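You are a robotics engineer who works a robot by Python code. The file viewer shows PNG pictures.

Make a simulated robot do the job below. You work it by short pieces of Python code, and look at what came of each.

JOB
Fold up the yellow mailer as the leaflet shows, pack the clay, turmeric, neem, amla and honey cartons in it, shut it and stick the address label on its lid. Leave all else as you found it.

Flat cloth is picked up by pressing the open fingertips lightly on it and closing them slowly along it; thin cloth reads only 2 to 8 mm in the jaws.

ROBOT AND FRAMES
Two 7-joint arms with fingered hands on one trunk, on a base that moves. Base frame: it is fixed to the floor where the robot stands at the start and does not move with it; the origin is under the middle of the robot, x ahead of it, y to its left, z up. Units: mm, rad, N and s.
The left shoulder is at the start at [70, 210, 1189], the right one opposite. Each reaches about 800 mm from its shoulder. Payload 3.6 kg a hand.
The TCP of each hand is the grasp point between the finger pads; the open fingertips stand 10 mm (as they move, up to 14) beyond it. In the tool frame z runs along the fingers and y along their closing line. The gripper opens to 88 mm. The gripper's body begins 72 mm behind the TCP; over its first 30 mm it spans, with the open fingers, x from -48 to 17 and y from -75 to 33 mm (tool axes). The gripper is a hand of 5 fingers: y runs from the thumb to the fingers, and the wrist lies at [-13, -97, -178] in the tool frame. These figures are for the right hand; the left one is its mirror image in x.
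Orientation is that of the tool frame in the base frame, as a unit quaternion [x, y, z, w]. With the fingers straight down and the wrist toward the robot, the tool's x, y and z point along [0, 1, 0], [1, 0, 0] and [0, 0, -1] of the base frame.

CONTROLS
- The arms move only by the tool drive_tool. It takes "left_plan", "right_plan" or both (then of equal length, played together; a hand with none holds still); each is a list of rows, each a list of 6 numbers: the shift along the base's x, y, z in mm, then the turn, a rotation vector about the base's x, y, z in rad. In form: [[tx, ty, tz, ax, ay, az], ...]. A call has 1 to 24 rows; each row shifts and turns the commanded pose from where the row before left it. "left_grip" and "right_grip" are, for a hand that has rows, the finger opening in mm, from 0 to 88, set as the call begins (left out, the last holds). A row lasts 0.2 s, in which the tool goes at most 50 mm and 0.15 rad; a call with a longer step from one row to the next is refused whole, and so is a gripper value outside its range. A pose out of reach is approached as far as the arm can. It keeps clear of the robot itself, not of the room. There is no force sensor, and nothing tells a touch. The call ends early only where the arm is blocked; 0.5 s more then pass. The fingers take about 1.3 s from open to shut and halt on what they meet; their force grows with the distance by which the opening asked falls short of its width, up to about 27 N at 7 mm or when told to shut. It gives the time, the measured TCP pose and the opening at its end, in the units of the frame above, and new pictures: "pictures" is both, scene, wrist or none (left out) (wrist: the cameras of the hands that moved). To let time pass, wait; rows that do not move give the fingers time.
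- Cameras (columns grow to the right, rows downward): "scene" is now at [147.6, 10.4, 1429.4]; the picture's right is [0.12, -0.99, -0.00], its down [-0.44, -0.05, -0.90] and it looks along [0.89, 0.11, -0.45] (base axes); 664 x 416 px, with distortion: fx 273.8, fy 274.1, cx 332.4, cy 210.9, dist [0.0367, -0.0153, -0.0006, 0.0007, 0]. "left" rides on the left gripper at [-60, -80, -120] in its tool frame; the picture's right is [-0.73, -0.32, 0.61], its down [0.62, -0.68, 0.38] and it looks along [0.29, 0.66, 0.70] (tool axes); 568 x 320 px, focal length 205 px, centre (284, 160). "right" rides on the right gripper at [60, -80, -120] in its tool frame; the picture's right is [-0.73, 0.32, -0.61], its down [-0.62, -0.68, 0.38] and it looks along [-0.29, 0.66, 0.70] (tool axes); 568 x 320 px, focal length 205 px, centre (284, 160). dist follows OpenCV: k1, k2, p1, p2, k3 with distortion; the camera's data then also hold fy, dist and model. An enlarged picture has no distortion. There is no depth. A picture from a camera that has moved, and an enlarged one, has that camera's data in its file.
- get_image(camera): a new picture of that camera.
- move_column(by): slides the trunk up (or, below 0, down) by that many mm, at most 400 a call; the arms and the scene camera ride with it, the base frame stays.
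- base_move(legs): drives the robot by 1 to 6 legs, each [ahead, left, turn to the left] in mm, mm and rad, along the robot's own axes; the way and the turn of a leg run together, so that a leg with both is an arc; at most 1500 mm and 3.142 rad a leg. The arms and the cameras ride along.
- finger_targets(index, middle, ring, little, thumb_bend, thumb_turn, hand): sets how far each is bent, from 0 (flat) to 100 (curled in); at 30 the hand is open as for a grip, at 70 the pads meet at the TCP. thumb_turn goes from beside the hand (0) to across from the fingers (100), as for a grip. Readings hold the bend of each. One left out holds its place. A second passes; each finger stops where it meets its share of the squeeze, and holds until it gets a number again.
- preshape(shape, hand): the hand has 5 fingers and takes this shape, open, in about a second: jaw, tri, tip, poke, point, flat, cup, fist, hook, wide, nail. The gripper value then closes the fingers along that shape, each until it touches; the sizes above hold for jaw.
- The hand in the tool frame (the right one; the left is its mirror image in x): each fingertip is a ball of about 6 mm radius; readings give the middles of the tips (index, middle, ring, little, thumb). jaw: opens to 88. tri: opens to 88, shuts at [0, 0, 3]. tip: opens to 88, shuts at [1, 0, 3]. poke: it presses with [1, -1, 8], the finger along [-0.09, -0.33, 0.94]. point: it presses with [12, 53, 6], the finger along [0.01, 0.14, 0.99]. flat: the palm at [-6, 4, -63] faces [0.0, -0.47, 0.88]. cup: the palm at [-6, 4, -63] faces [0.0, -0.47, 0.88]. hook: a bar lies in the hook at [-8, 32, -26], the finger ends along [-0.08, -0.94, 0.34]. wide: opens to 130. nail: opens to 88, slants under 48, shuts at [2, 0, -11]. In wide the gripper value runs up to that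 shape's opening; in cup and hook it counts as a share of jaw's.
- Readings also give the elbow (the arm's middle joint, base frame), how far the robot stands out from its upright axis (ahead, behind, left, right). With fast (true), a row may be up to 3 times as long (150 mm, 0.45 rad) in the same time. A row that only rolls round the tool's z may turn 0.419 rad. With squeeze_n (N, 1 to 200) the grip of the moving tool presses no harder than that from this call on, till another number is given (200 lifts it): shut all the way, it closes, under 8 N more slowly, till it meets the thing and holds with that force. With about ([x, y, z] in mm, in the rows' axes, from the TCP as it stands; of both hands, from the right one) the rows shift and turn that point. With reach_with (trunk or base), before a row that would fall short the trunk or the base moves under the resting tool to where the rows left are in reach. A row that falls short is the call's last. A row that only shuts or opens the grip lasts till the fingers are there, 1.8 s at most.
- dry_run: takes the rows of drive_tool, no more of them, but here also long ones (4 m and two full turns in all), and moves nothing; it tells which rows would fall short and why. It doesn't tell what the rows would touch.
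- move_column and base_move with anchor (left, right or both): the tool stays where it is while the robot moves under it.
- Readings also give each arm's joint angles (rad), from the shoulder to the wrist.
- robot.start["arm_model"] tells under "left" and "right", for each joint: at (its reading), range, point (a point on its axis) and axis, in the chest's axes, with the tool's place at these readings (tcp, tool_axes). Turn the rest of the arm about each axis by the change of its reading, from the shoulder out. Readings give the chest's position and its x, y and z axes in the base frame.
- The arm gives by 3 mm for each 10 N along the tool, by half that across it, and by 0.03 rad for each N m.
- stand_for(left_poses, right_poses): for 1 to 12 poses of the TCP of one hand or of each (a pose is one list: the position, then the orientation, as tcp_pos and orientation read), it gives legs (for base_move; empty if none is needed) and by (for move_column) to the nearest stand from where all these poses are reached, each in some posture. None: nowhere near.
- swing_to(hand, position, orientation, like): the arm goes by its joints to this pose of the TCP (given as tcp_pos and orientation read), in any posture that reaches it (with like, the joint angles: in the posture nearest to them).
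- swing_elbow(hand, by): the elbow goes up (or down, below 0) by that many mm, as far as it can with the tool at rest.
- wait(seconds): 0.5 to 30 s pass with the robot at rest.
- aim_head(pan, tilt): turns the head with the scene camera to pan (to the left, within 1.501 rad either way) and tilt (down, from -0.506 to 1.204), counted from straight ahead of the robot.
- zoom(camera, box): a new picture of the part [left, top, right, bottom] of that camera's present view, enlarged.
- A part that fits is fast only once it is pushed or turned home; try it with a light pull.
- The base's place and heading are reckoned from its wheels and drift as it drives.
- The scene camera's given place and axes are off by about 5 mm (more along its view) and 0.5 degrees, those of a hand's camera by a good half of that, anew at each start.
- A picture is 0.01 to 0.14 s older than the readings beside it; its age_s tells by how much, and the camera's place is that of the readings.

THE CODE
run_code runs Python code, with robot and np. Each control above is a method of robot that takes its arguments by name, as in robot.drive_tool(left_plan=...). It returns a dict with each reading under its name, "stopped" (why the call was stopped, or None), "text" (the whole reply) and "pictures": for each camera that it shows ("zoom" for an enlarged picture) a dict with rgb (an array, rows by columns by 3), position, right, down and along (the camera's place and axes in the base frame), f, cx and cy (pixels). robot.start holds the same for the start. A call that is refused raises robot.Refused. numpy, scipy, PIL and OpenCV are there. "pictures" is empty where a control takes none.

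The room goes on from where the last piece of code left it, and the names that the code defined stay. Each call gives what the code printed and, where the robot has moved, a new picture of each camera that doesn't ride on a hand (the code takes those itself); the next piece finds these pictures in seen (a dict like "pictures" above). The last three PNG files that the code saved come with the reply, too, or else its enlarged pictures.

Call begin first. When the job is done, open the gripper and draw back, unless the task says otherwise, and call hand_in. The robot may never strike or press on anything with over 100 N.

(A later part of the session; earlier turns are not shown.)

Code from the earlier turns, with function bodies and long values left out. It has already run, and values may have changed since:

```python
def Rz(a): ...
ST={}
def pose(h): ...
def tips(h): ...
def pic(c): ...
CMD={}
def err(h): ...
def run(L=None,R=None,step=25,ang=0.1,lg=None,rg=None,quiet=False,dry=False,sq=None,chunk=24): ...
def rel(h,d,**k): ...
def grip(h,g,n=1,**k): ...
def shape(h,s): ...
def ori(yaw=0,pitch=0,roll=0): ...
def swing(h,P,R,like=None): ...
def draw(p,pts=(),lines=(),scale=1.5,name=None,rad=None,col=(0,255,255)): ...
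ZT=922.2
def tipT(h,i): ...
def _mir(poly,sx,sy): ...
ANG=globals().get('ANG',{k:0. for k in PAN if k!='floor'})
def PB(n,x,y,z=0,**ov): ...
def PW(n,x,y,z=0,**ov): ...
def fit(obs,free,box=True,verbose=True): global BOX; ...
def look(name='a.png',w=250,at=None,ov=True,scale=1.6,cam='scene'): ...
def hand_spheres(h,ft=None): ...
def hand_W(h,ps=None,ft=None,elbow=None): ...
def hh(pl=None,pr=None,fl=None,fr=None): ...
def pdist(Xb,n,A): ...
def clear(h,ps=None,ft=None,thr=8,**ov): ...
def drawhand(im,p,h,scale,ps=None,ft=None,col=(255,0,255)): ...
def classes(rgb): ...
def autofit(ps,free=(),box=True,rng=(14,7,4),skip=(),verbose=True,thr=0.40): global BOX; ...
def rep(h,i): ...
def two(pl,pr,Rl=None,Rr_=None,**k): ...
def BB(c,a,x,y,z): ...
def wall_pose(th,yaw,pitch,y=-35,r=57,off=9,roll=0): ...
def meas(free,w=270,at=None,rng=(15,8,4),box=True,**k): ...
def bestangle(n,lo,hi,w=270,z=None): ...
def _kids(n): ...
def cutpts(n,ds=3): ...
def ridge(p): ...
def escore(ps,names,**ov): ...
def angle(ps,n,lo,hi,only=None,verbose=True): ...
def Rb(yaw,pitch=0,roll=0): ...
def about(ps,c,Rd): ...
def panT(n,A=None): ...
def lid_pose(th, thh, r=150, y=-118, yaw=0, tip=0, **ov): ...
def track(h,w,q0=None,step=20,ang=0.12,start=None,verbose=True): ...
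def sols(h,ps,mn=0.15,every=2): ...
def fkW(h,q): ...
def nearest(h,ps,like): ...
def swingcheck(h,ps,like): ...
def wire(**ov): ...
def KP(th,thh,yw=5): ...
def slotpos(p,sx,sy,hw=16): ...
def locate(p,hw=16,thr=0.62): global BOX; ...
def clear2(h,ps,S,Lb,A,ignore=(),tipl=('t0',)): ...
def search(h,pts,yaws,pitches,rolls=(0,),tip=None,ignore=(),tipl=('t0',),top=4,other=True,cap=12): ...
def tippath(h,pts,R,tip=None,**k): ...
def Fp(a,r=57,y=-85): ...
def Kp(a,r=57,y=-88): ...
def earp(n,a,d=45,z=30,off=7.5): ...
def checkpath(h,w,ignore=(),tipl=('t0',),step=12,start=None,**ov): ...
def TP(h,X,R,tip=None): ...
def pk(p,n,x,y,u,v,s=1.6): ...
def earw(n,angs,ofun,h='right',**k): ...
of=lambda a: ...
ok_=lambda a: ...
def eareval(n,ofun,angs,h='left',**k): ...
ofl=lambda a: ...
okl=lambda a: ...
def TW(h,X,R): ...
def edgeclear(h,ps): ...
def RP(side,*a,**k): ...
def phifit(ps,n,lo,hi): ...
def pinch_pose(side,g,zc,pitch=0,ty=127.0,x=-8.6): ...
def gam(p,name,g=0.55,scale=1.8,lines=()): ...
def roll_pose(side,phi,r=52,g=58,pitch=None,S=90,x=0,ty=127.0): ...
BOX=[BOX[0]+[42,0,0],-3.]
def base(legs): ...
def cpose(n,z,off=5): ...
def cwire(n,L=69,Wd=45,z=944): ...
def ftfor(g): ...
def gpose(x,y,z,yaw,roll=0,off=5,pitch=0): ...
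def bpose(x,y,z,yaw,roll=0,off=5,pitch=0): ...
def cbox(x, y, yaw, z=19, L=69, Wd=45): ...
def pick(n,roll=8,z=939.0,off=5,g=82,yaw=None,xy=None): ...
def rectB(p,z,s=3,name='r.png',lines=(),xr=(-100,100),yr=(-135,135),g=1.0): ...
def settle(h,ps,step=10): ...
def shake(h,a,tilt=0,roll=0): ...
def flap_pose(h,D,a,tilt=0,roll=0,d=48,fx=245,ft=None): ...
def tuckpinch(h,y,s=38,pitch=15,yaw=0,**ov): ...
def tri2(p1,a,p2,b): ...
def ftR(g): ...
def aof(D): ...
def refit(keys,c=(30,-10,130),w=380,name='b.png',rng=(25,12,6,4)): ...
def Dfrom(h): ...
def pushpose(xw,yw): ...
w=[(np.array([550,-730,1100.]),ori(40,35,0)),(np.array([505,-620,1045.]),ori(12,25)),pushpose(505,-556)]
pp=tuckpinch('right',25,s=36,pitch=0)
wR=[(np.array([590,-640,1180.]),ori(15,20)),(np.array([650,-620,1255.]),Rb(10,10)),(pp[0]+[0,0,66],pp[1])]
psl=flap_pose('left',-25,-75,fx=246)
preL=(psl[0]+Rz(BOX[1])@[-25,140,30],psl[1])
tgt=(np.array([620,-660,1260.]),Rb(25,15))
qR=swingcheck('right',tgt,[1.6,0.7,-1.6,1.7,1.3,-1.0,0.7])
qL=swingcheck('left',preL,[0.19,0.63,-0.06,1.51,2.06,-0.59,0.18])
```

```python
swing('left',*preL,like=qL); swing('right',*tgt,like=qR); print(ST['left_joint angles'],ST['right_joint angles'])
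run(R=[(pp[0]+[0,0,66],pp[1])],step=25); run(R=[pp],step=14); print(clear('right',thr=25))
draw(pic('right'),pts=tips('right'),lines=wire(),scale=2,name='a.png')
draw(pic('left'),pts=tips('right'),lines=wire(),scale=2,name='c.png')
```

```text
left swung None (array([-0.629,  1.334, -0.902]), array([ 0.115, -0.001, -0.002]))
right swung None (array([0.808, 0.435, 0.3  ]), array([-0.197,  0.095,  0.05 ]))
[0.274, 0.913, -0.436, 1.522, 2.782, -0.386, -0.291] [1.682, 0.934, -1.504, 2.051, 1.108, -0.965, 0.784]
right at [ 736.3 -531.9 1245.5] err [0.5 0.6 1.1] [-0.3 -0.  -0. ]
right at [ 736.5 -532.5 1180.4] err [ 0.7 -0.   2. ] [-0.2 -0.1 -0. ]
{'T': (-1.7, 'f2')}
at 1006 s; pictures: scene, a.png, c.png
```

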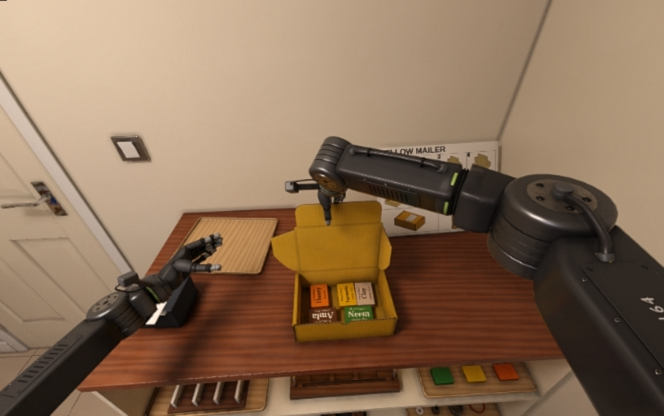

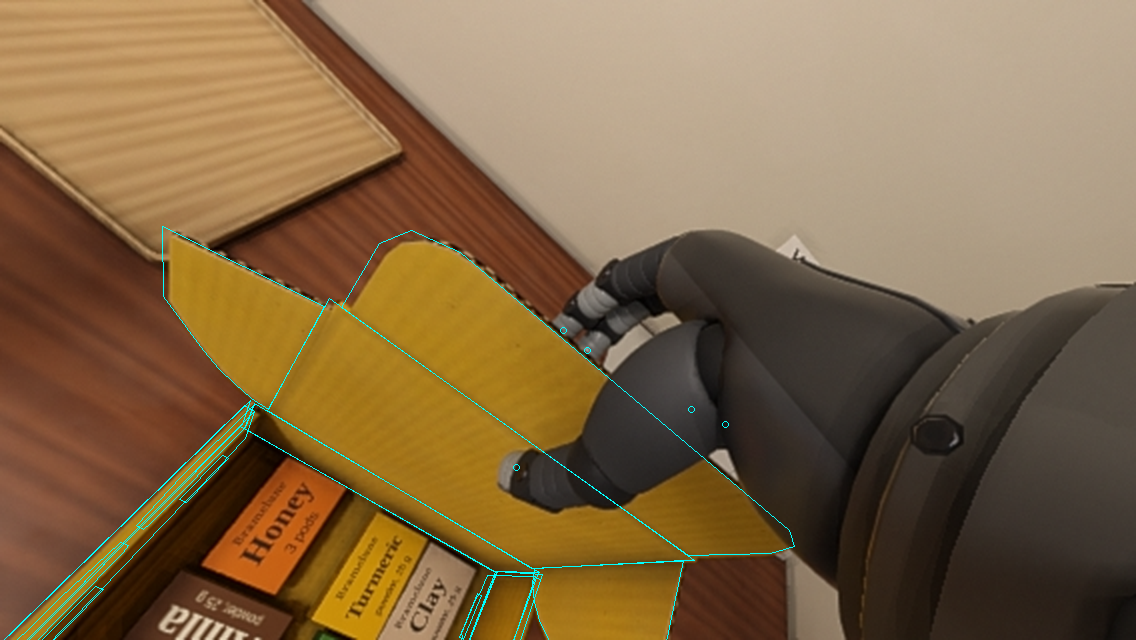

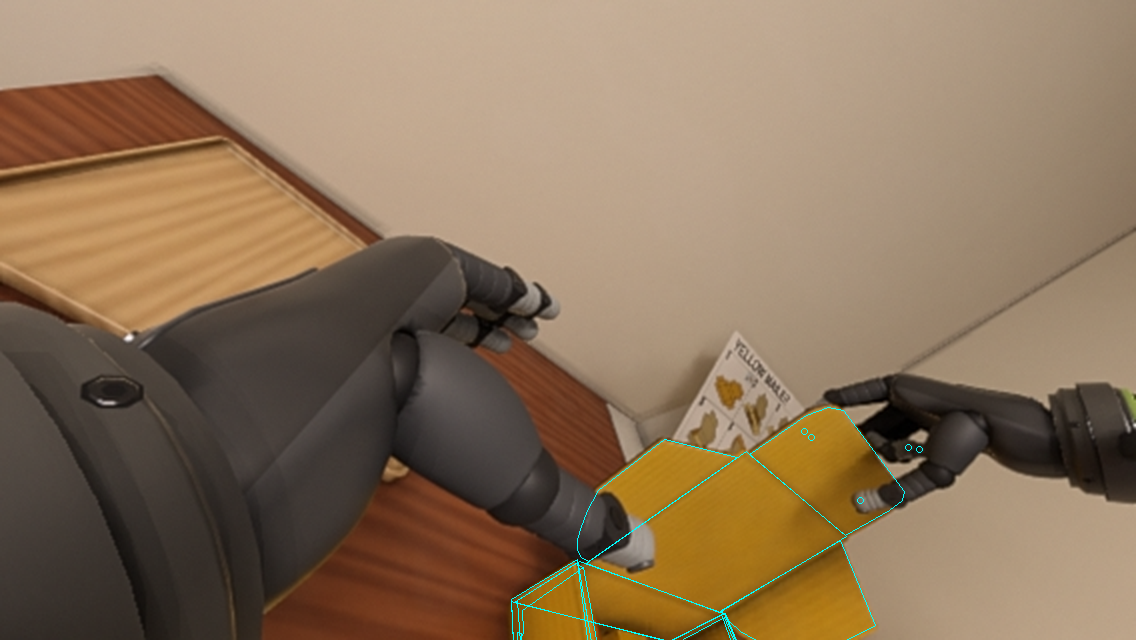

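```python
grip('right',0,sq=14); print(ST['right_grip_width'],[tipT('right',i).round(0) for i in range(5)])
rel('right',[0,0,-2.5],quiet=True); print(err('right'))
refit(['lid','T'])
psl=flap_pose('left',-25,-75,fx=246)
w0=[(psl[0]+Rz(BOX[1])@[5,50,0],psl[1]),psl]
w=[flap_pose('left',D,-aof(D),fx=246) for D in (-10,0,10,20,30,40,50,60,70,80,90,100,110,118)]
checkpath('left',w0); track('left',w0+w[::3]+w[-1:])
r=run(L=w0+w[::3]+w[-1:],dry=True,step=100,ang=0.3)
```

```text
right at [ 735.5 -531.5 1179.3] err [-0.3  0.9  0.9] [-0.3 -0.1 -0. ]
0.1 [array([8., 2., 4.]), array([-6.,  5.,  3.]), array([-21.,  -6., -48.]), array([-31.,  -7., -54.]), array([ 0., -7.,  3.])]
(array([-0.123,  1.183,  3.728]), array([-0.092, -0.069, -0.023]))
BOX [ 647.6 -560.5  922.2] 1.93 {'lid': -1.2, 'T': 0.9} n 265 med 0.33
    ((35.5, 'DL', 't0'), 164, 0.97)
    ((9.9, 'DL', 'f3'), 123, 1.04)
   [ 706. -371. 1099.] marg 0.29 jump 0.21 [ 0.4   0.65 -0.54  1.41  2.55 -0.29 -0.24]
   [ 703. -421. 1099.] marg 0.36 jump 0.07 [ 0.4   0.57 -0.58  1.47  2.37 -0.19 -0.12]
   [ 691. -416. 1100.] marg 0.52 jump 0.05 [ 0.36  0.6  -0.55  1.52  2.34 -0.18 -0.09]
   [ 667. -419. 1101.] marg 0.66 jump 0.59 [ 0.25  0.61 -0.52  1.68  1.61 -0.04  0.61]
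   [ 648. -438. 1102.] marg 0.69 jump 0.44 [ 0.4   0.76 -0.92  1.82  2.15  0.48  0.21]
   [ 640. -466. 1102.] marg 0.63 jump 0.16 [ 0.4   0.64 -1.01  1.88  2.23  0.79  0.03]
   [ 644. -497. 1103.] marg 0.39 jump 0.13 [ 0.45  0.49 -1.08  1.82  2.22  1.03 -0.04]
   [ 647. -505. 1102.] marg 0.33 jump 0.05 [ 0.47  0.44 -1.1   1.79  2.21  1.08 -0.05]
every row is in reach
left fingertips at the last pose, as now bent (base frame): [[792.0, -230.0, 1108.0], [794.0, -230.0, 1093.0], [791.0, -227.0, 1080.0], [775.0, -224.0, 1067.0], [757.0, -322.0, 1103.0]]
at 1014 s; pictures: scene, b.png
```

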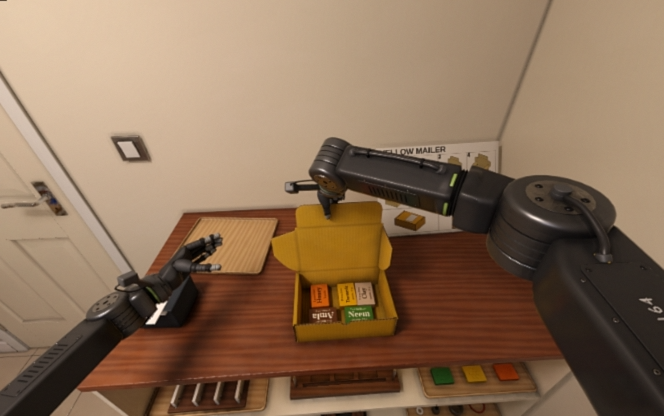

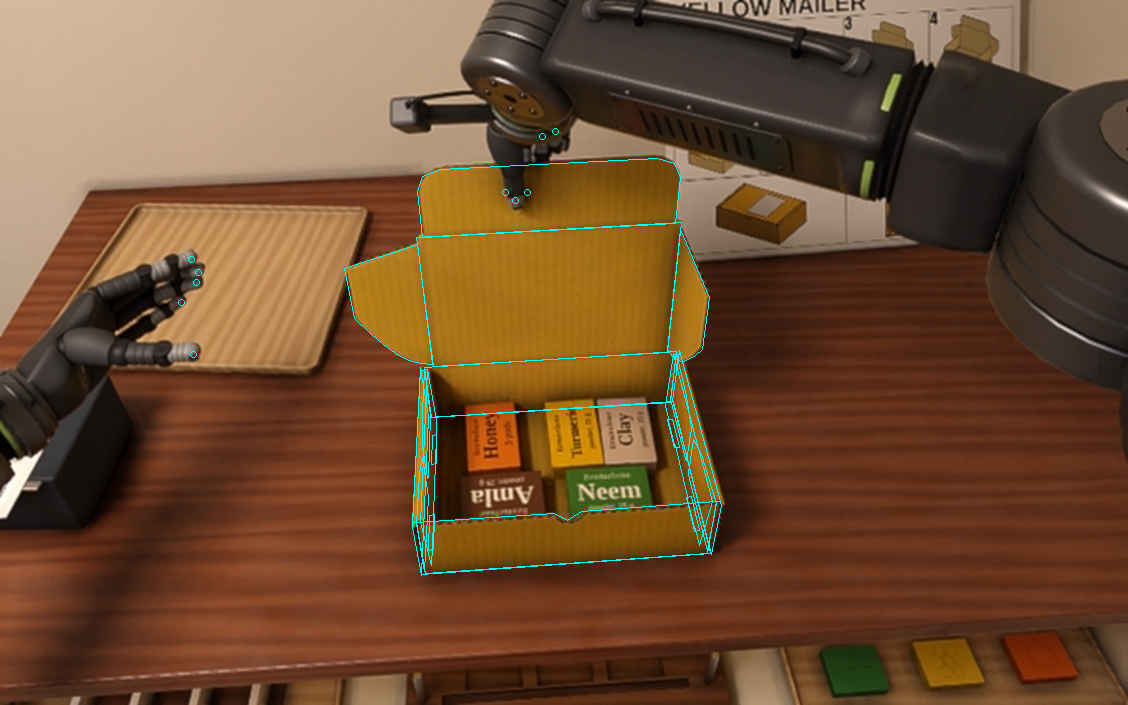

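```python
run(L=w0,step=20); print(ST['left_joint angles'])
run(L=w[:6],step=7,ang=0.05); print(ST['left_joint angles'])
ANG['DL']=38; refit(['lid','T','DL']); print(Dfrom('left'),err('right'))
draw(pic('right'),pts=tips('left'),lines=wire(),scale=2,name='a.png')
```

```text
left at [ 702.5 -420.1 1099.9] err [-0.5  0.6  0.4] [-0.1 -0.1  0.1]
[0.389, 0.586, -0.565, 1.497, 2.33, -0.18, -0.073]
left at [ 653.  -428.5 1101.7] err [-0.8  1.3  0.1] [-0.2  0.3  0.5]
[0.225, 0.663, -0.625, 1.81, 2.309, 0.225, -0.07]
BOX [ 640.6 -571.2  922.2] 8.13 {'lid': -4.1, 'T': 1.0, 'DL': 26.4} n 262 med 0.53
[(np.float64(19.5), 47), (np.float64(18.5), 45), (np.float64(14.5), 49)] (array([-1.103,  0.139,  0.828]), array([-0.16 ,  0.023, -0.117]))
at 1024 s; pictures: scene, b.png, a.png
```

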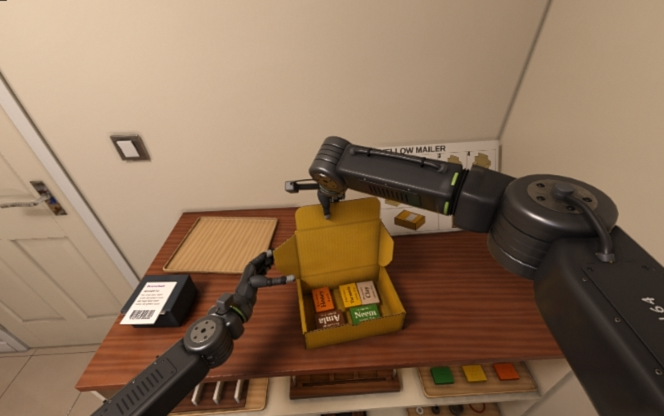

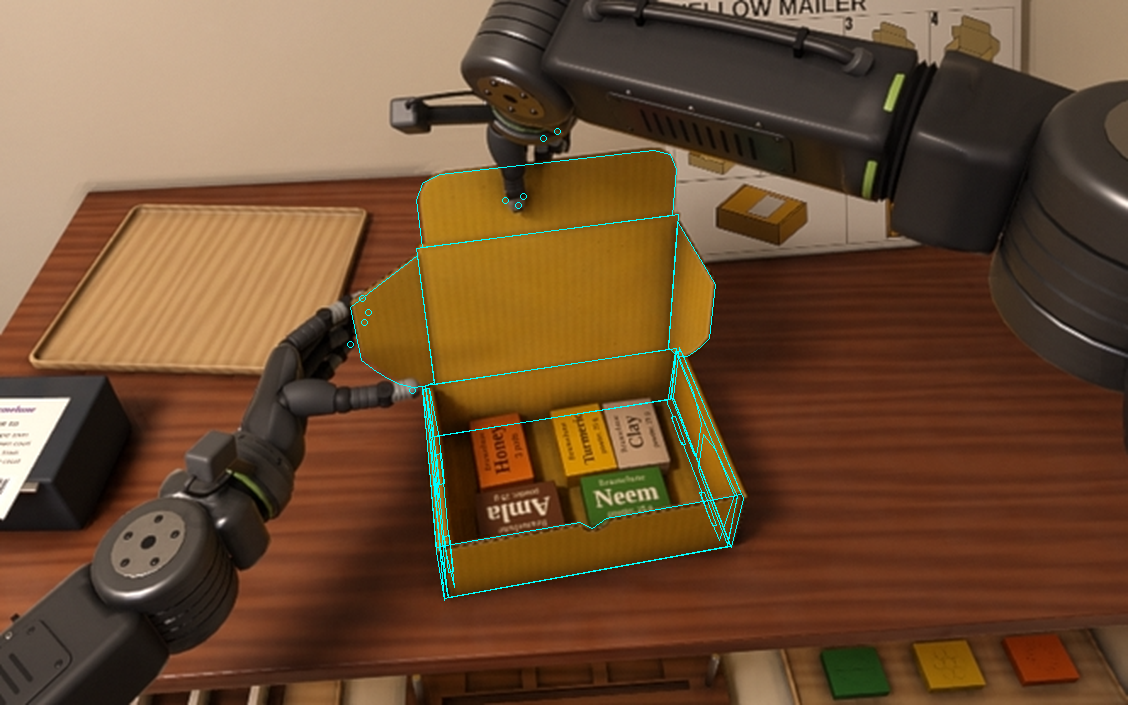

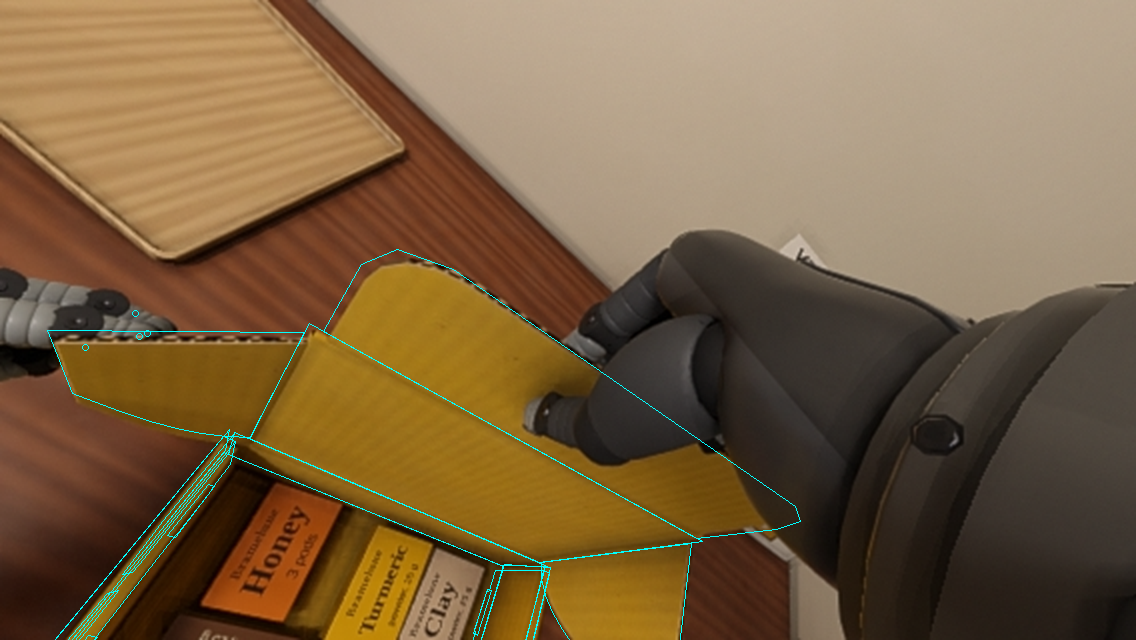

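```python
grip('right',0,sq=22)
rel('right',[0,0,-3.5],quiet=True); print(err('right'))
run(L=[flap_pose('left',D,-aof(D)-4,fx=248,d=50) for D in (30,40,50)],step=7,ang=0.05)
ANG['DL']=50; refit(['lid','T','DL']); print(Dfrom('left'),err('right'),[tipT('right',i).round(0) for i in range(5)])
draw(pic('right'),pts=tips('left'),lines=wire(),scale=2,name='a.png')
```

```text
right at [ 735.2 -532.1 1177.7] err [-0.6  0.3  1.8] [-0.2  0.  -0. ]
(array([-0.818,  0.361,  5.028]), array([-0.184, -0.137, -0.023]))
left at [ 628.5 -443.4 1105.7] err [-1.2  0.8  0.4] [0.  0.2 0.1]
BOX [ 641.8 -573.8  922.2] 9.73 {'lid': -4.2, 'T': 1.9, 'DL': 57.8} n 308 med 0.87
[(np.float64(56.0), 53), (np.float64(48.0), 50), (np.float64(42.5), 53)] (array([-0.628,  0.297,  4.928]), array([-0.252, -0.046, -0.023])) [array([6., 1., 3.]), array([-7.,  3.,  3.]), array([-21.,  -3., -54.]), array([-32.,  -3., -60.]), array([ 1., -8.,  3.])]
at 1031 s; pictures: scene, b.png, a.png
```

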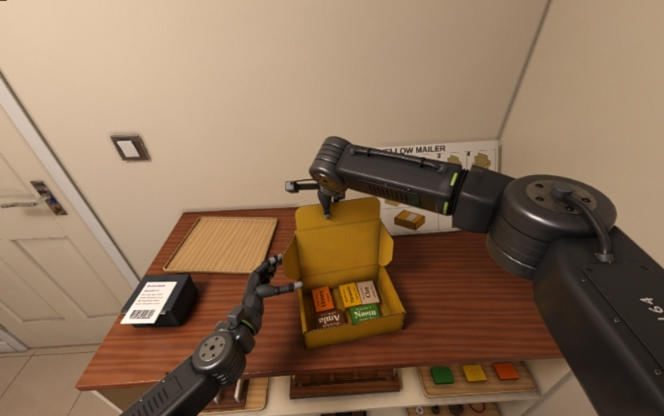

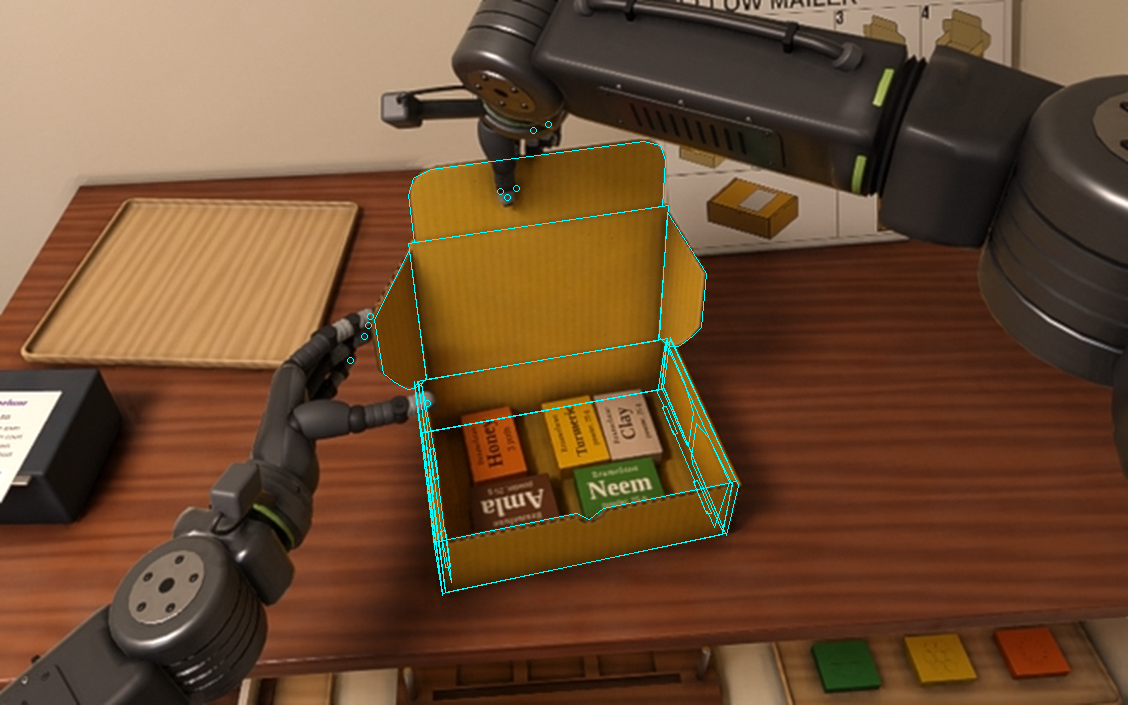

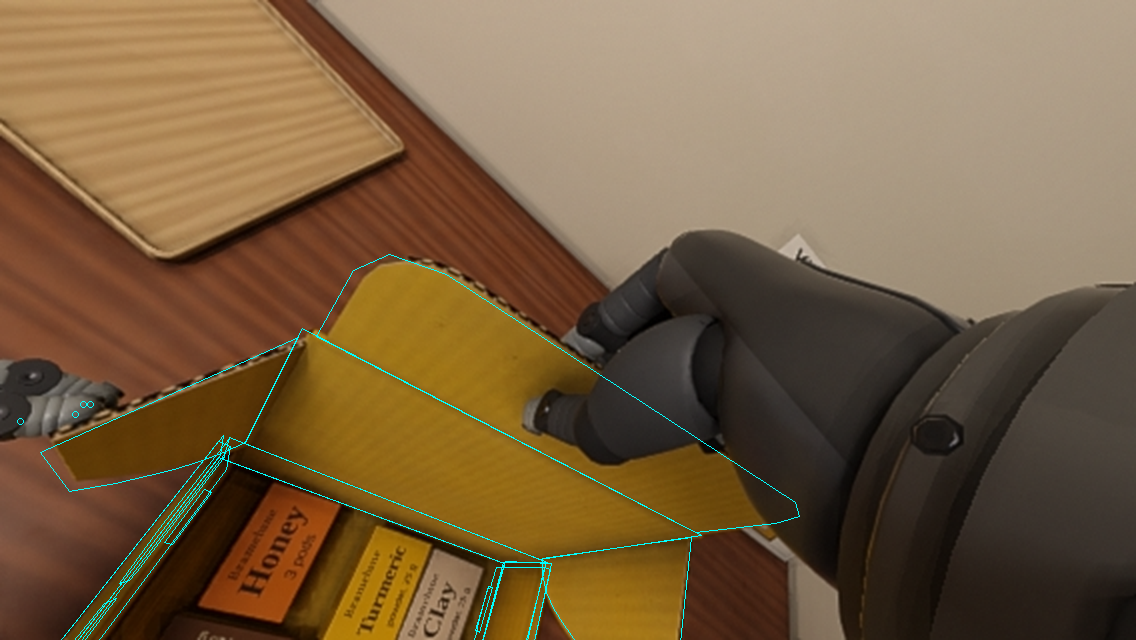

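```python
run(L=[flap_pose('left',D,-aof(D)-8,fx=246,d=47) for D in (60,70,80,90)],step=6,ang=0.05)
ANG['DL']=93; refit(['lid','T'],name=None); print(Dfrom('left'),err('right'))
run(L=[flap_pose('left',D,-aof(D)-8,fx=246,d=46) for D in (100,110,118)],step=6,ang=0.05)
ANG['DL']=120; refit(['lid','T'],name='c.png'); print(Dfrom('left'),err('right'))
run(L=[flap_pose('left',D,-aof(D)-8,fx=246,d=48) for D in (105,90,75,60,50)],step=10,ang=0.08)
ANG['DL']=80; z=refit(['lid','T'],name=None)
pl=pic('left'); pr=pic('right')
print(angle([pl,pr,z],'DL',55,115))
draw(z,lines=wire(),scale=1.7,name='b.png')
draw(pr,pts=tips('left'),lines=wire(),scale=2,name='a.png')
```

```text
left at [ 622.1 -484.5 1105.3] err [-1.9  1.5  0.6] [-0.1  0.   0.3]
BOX [ 642.1 -574.1  922.2] 9.7 {'lid': -5.1, 'T': 4.7} n 292 med 0.93
[(np.float64(95.0), 60), (np.float64(88.5), 51), (np.float64(83.0), 51)] (array([-0.565,  0.171,  5.028]), array([-0.252, -0.046,  0.231]))
left at [ 636.2 -512.2 1105.2] err [-0.9  0.2  0.3] [0.2 0.1 0.1]
BOX [ 642.6 -576.6  922.2] 10.18 {'lid': -7.3, 'T': 11.1} n 203 med 0.69
[(np.float64(116.0), 58), (np.float64(114.5), 50), (np.float64(109.5), 47)] (array([-0.28 ,  0.076,  4.928]), array([-0.275, -0.206,  0.136]))
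left at [ 633.9 -446.2 1105.2] err [1.3 0.8 0.9] [-0.1  0.4  0.2]
BOX [ 641.6 -573.7  922.2] 9.8 {'lid': -4.3, 'T': 2.2} n 277 med 0.93
DL 97.0 score 0.32 med 0.15
97.0
at 1048 s; pictures: scene, c.png, b.png, a.png
```

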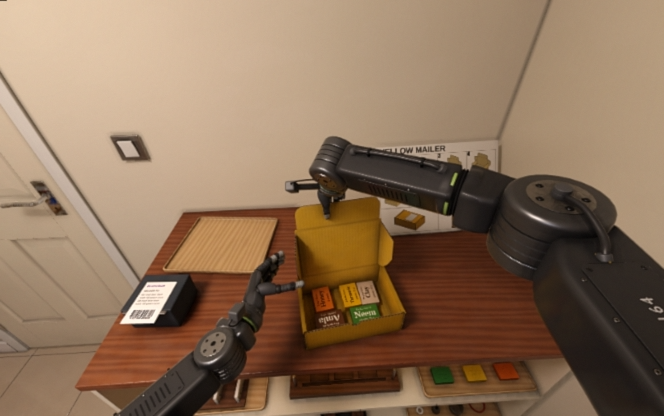

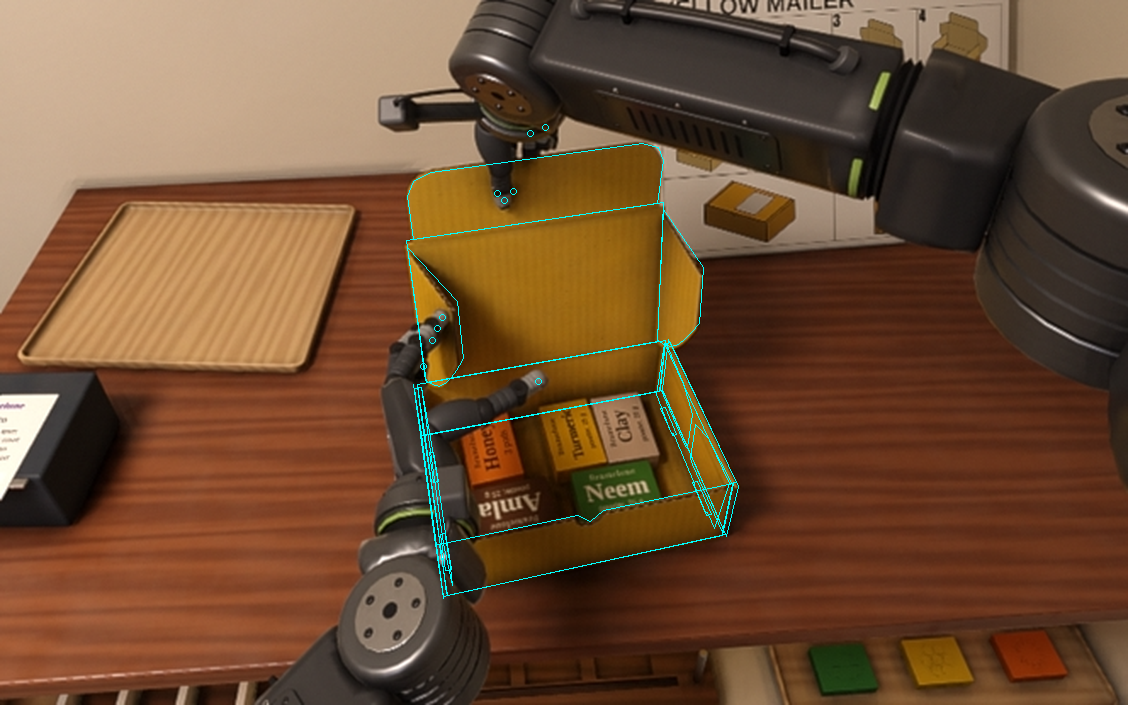

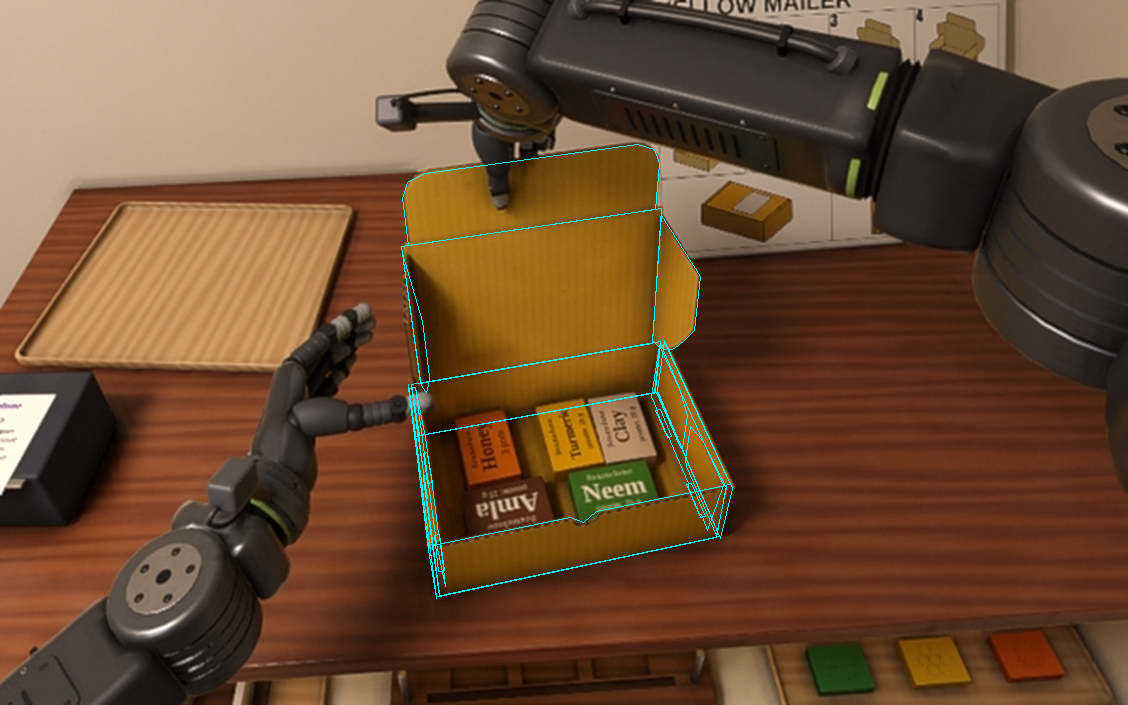

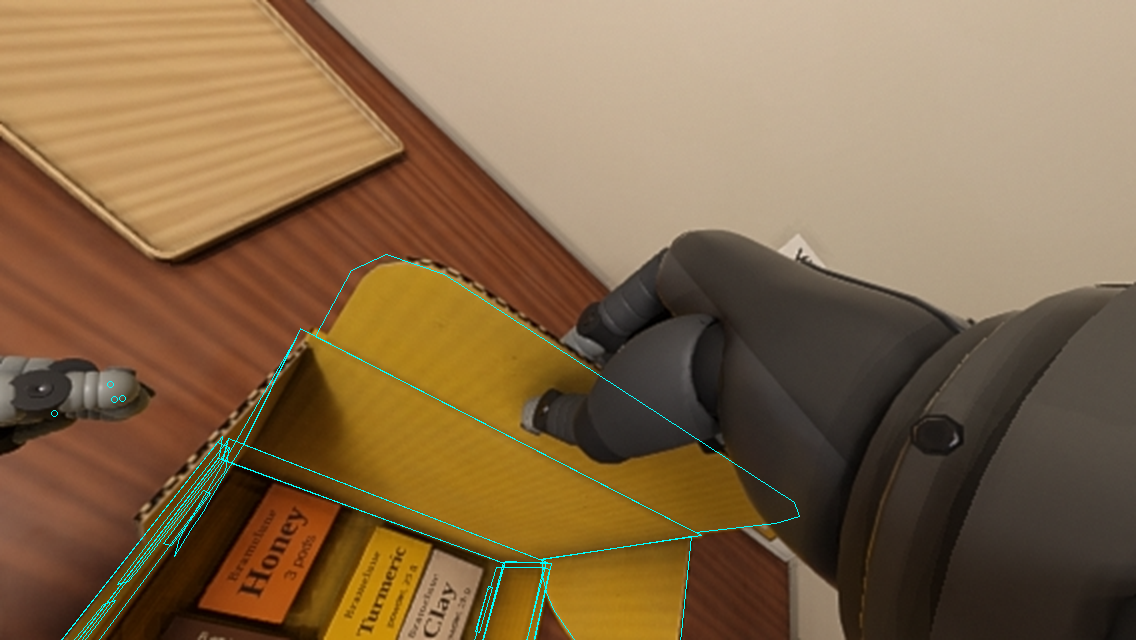

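```python
rel('right',[0,0,3.5],quiet=True); grip('right',0,sq=12); print(err('right'))
run(L=[(CMD['left'][0]+[-15,70,15],CMD['left'][1])],step=20)
ANG['DL']=82; z=refit(['lid','T'])
def inP(n,X,**ov):
    o=PW(n,0,0,0,**ov); M=np.c_[PW(n,1,0,0,**ov)-o,PW(n,0,1,0,**ov)-o,PW(n,0,0,1,**ov)-o]
    return np.linalg.solve(M,np.asarray(X)-o)
print([inP('T',X).round(1) for X in tips('right')], inP('T',pose('right')[0]).round(1))
pl=pic('left'); draw(pl,pts=tips('right'),lines=wire(),scale=2,name='a.png')
draw(pic('right'),lines=wire(),scale=2,name='c.png')
```

```text
right at [ 734.9 -530.9 1177.9] err [-0.9  1.5  2. ] [-0.1 -0.1  0.1]
(array([-0.851,  1.531,  2.028]), array([-0.092, -0.069,  0.136]))
left at [ 618.2 -377.2 1120.4] err [ 0.5 -0.2  1.1] [-0.3 -0.1 -0.1]
BOX [ 643.1 -572.1  922.2] 10.38 {'lid': -2.9, 'T': -1.5} n 251 med 0.29
[array([329.2,  31.6,  -9. ]), array([329.5,  16.3,  -9.9]), array([385.9,   1.9,   3.8]), array([391.5,  -8.6,   6.5]), array([328.3,  24.7,   1.1])] [332.4  22.1  -7.3]
at 1056 s; pictures: scene, b.png, a.png, c.png
```

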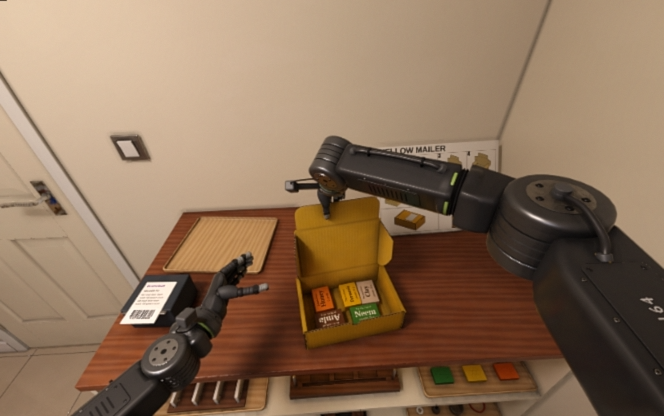

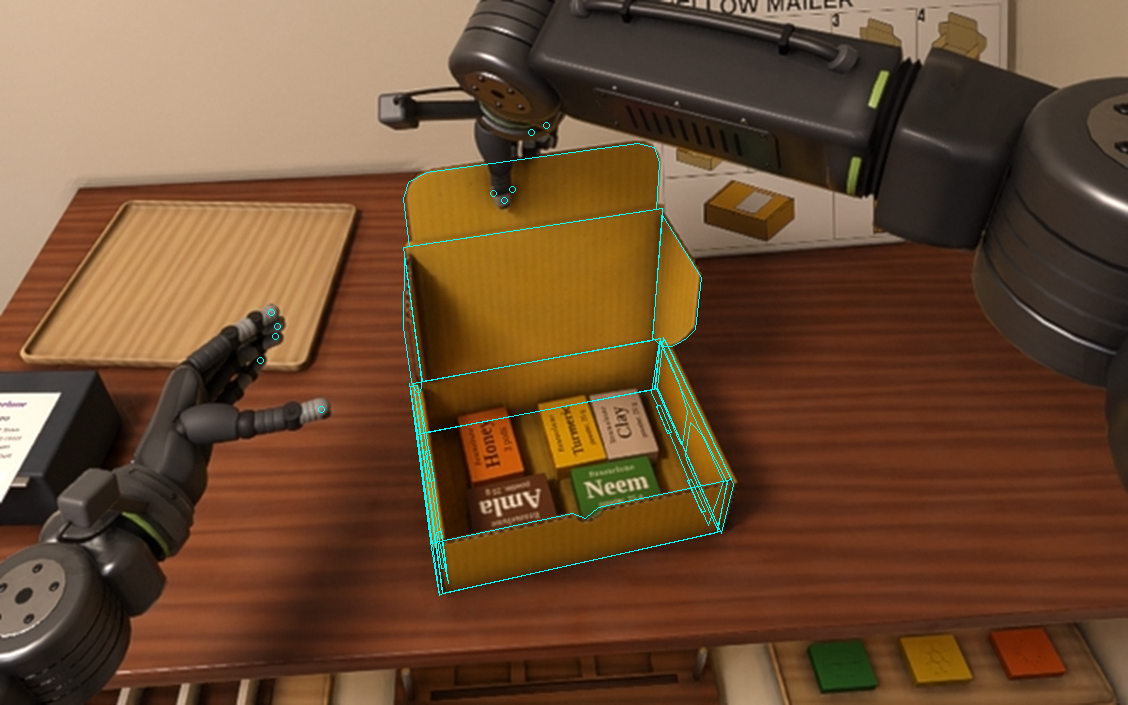

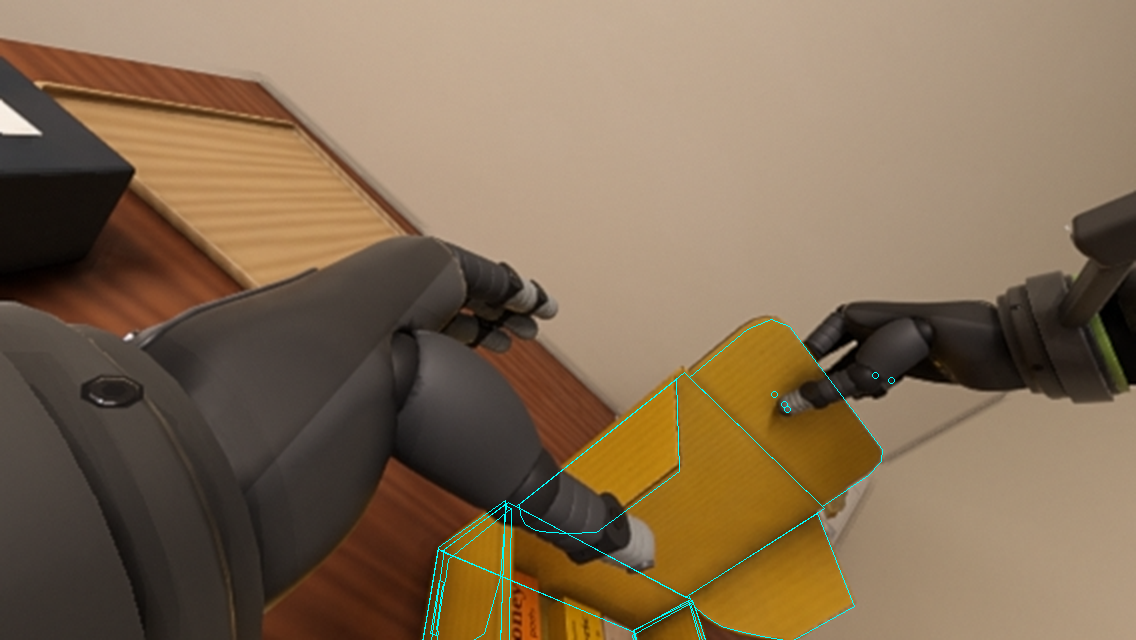

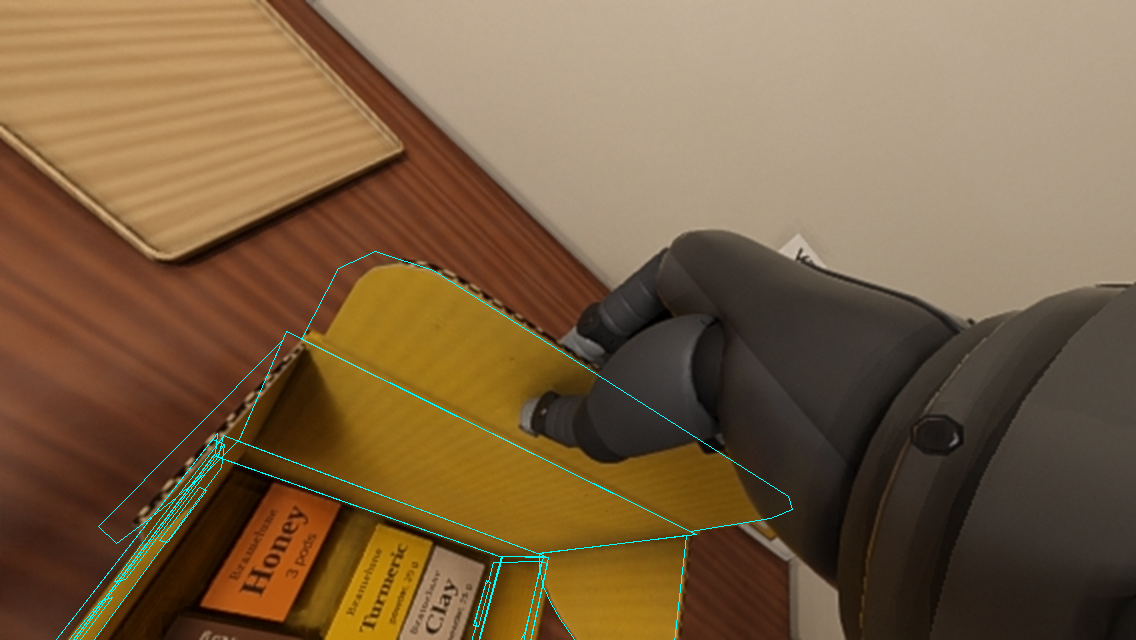

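```python
tp=tips('right'); mid=(tp[4]+(tp[0]+tp[1])/2)/2
Pn,Rn=pose('right'); mT=Rn.T@(mid-Pn); print(mT)
ex=Rz(BOX[1])@[1,0,0]; ez=np.array([0,0,1.]); s_=32; phi0=-5
u=lambda f: -np.sin(np.radians(f))*ex+np.cos(np.radians(f))*ez
off0=Pn-CMD['right'][0]; print(off0)
Cc=mid-s_*u(phi0)
def fold_pose(tau,lag=None):
    f=phi0+tau; lag=np.interp(tau,[0,20,60,105,130],[-5,0,10,20,25]) if lag is None else lag
    yw=np.interp(tau,[0,25],[1.93,BOX[1]])
    R=ori(yw,f-lag); X=Cc+s_*u(f)
    return (X-R@mT-off0*np.interp(tau,[0,20],[1,0.4]),R)
wf=[fold_pose(t) for t in (10,20,30,45,60,75,90,105)]
track('right',wf)
for t,ps in zip((10,20,30,45,60,75,90,105),wf): print(t,clear('right',ps,thr=25,T=t))
r=run(R=wf,dry=True,step=100,ang=0.3)
```

```text
[ 1.7   -3.775  3.2  ]
[1.079 0.046 0.928]
   [ 730. -533. 1177.] marg 0.28 jump 0.09 [ 1.62  0.24 -1.68  1.34  0.94 -1.1   1.18]
   [ 725. -534. 1176.] marg 0.34 jump 0.10 [ 1.61  0.31 -1.71  1.49  0.75 -1.04  1.29]
   [ 719. -535. 1175.] marg 0.38 jump 0.11 [ 1.58  0.36 -1.74  1.61  0.53 -1.02  1.43]
   [ 711. -536. 1171.] marg 0.34 jump 0.17 [ 1.52  0.41 -1.77  1.72  0.19 -1.08  1.64]
   [ 705. -538. 1165.] marg 0.26 jump 0.17 [ 1.43  0.43 -1.81  1.77 -0.15 -1.15  1.79]
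   [ 700. -539. 1157.] marg 0.21 jump 0.19 [ 1.27  0.43 -1.76  1.74 -0.51 -1.2   1.87]
   [ 697. -539. 1149.] marg 0.22 jump 0.20 [ 1.05  0.42 -1.64  1.64 -0.9  -1.18  1.94]
   [ 697. -539. 1140.] marg 0.25 jump 0.20 [ 0.87  0.35 -1.5   1.47 -1.3  -1.16  2.1 ]
10 {'lid': (23.8, 't4'), 'T': (-5.2, 't4')}
20 {'lid': (23.6, 't4'), 'T': (-5.3, 't4')}
30 {'lid': (23.2, 't4'), 'T': (-4.9, 't4')}
45 {'lid': (22.8, 't0'), 'T': (-4.1, 't4')}
60 {'lid': (21.9, 't0'), 'T': (-3.2, 't4')}
75 {'lid': (21.2, 't0'), 'T': (-2.3, 't4')}
90 {'lid': (20.7, 't1'), 'T': (-2.6, 't0')}
105 {'lid': (20.3, 't1'), 'T': (-3.7, 't0')}
every row is in reach
right fingertips at the last pose, as now bent (base frame): [[831.0, -285.0, 1141.0], [837.0, -296.0, 1143.0], [793.0, -337.0, 1147.0], [793.0, -348.0, 1147.0], [832.0, -290.0, 1131.0]]
at 1058 s; pictures: scene
```

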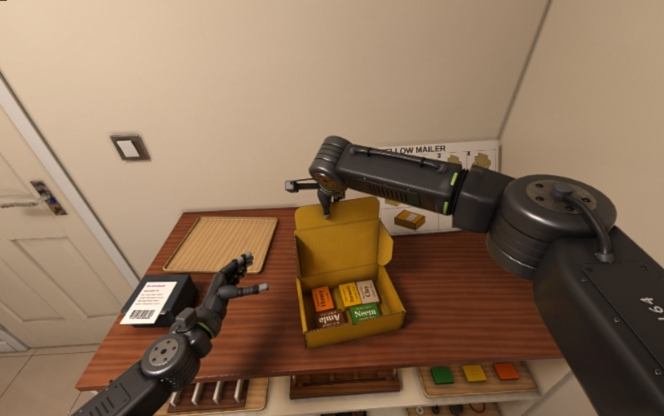

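```python
print([round(hh(CMD['left'],ps)) for ps in wf])
run(R=wf[:4],step=4,ang=0.05)
ANG['T']=45; z=refit(['lid','T']); print(err('right'),[tipT('right',i).round(0) for i in (0,1,4)],[inP('T',X).round(1) for X in tips('right')[[0,1,4]]])
pl=pic('left'); draw(pl,pts=tips('right'),lines=wire(),scale=2,name='a.png')
```

```text
Traceback (most recent call last):
  File "code179", line 1, in <module>
    print([round(hh(CMD['left'],ps)) for ps in wf])
           ~~~~~^^^^^^^^^^^^^^^^^^^^
TypeError: type tuple doesn't define __round__ method
at 1058 s; pictures: none, as the robot has not moved
```

```python
dd=[hh(CMD['left'],ps) for ps in wf]; print(dd)
if min(d[0] for d in dd)>15:
    run(R=wf[:4],step=4,ang=0.05)
    ANG['T']=45; z=refit(['lid','T']); print(err('right'),[tipT('right',i).round(0) for i in (0,1,4)],[inP('T',X).round(1) for X in tips('right')[[0,1,4]]])
    pl=pic('left'); draw(pl,pts=tips('right'),lines=wire(),scale=2,name='a.png')
```

```text
[(168.6, 't4', 'cam'), (155.4, 't4', 'cam'), (142.0, 't4', 'cam'), (120.2, 't4', 'cam'), (100.9, 't4', 'cam'), (86.1, 't4', 'cam'), (79.5, 't4', 'cam'), (83.2, 't4', 'cam')]
right at [ 708.9 -535.9 1176.9] err [-2.4  0.5  6.3] [-0.4 -0.2 -0.2]
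BOX [ 643.2 -572.4  922.2] 10.45 {'lid': -0.4, 'T': 23.4} n 228 med 0.33
(array([-2.358,  0.544,  6.288]), array([-0.375, -0.231, -0.232])) [array([6., 2., 3.]), array([-6.,  3.,  3.]), array([ 2., -8.,  3.])] [array([329.9,  29.5,  -4.5]), array([331.1,  17.4,  -6. ]), array([328.1,  25.8,   5.1])]
at 1065 s; pictures: scene, b.png, a.png
```

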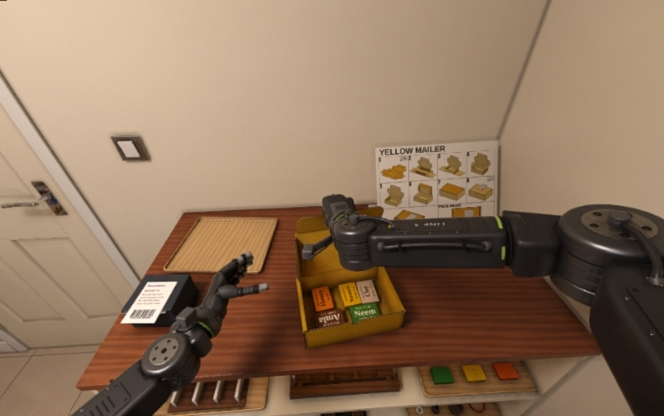

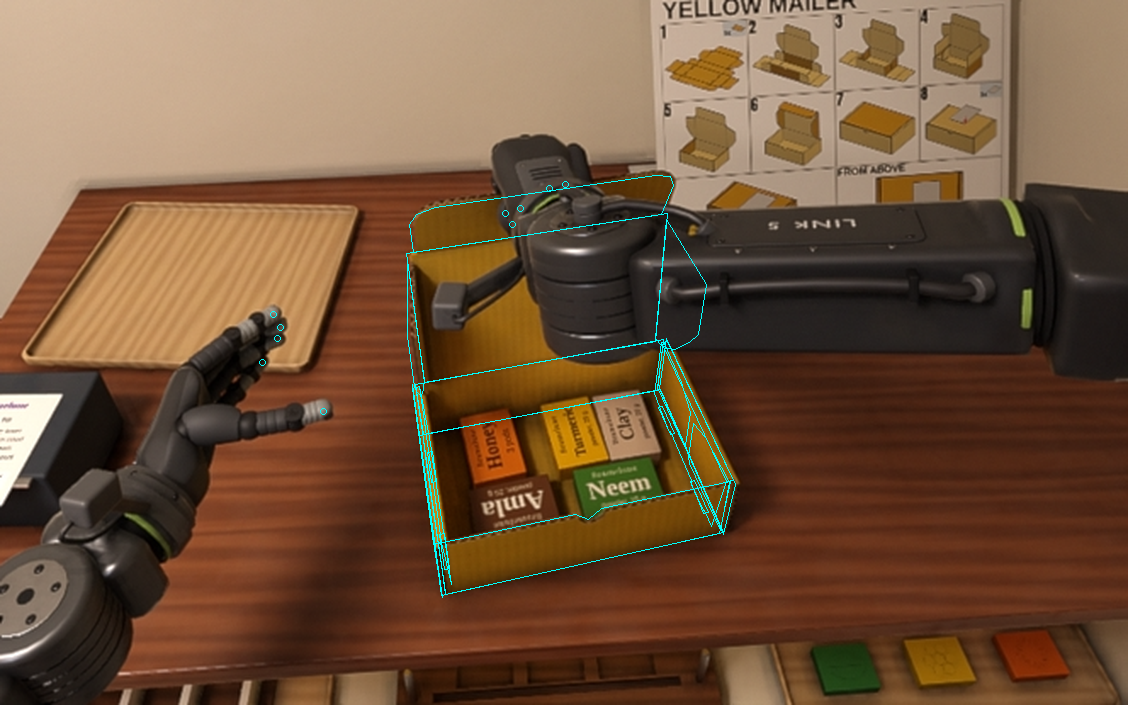

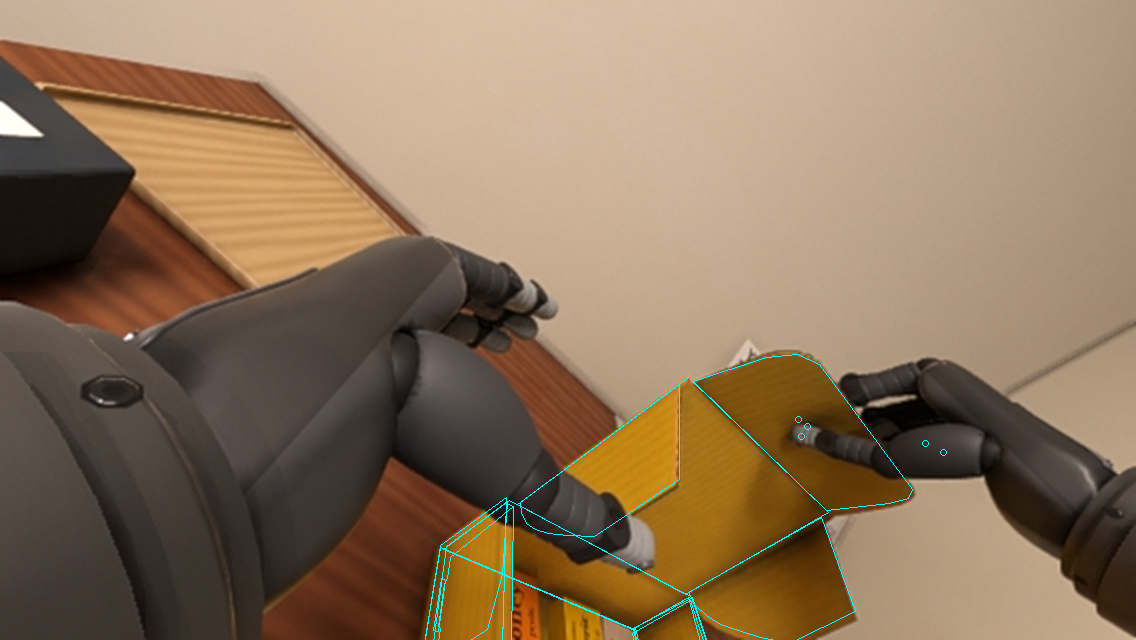

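```python
run(R=[fold_pose(45,lag=-8),fold_pose(55,lag=-5)],step=3,ang=0.05)
ANG['T']=45; z=refit(['lid','T'],name=None); print(err('right'),[tipT('right',i).round(0) for i in (0,1,4)],[inP('T',X).round(1) for X in tips('right')[[0,1,4]]])
pl=pic('left'); draw(pl,pts=tips('right'),lines=wire(),scale=2,name='a.png')
```

```text
right at [ 702.8 -537.4 1171.8] err [-2.8  0.1  5. ] [-0.2  0.2 -0.2]
BOX [ 644.9 -571.8  922.2] 10.43 {'lid': -2.4, 'T': 46.9} n 227 med 0.36
(array([-2.764,  0.123,  4.962]), array([-0.235,  0.161, -0.162])) [array([5., 3., 4.]), array([-6.,  3.,  3.]), array([ 2., -8.,  3.])] [array([332. ,  28.8,  -5.8]), array([333.1,  16.9,  -6.1]), array([330.3,  25.3,   4.8])]
at 1072 s; pictures: scene, a.png
```

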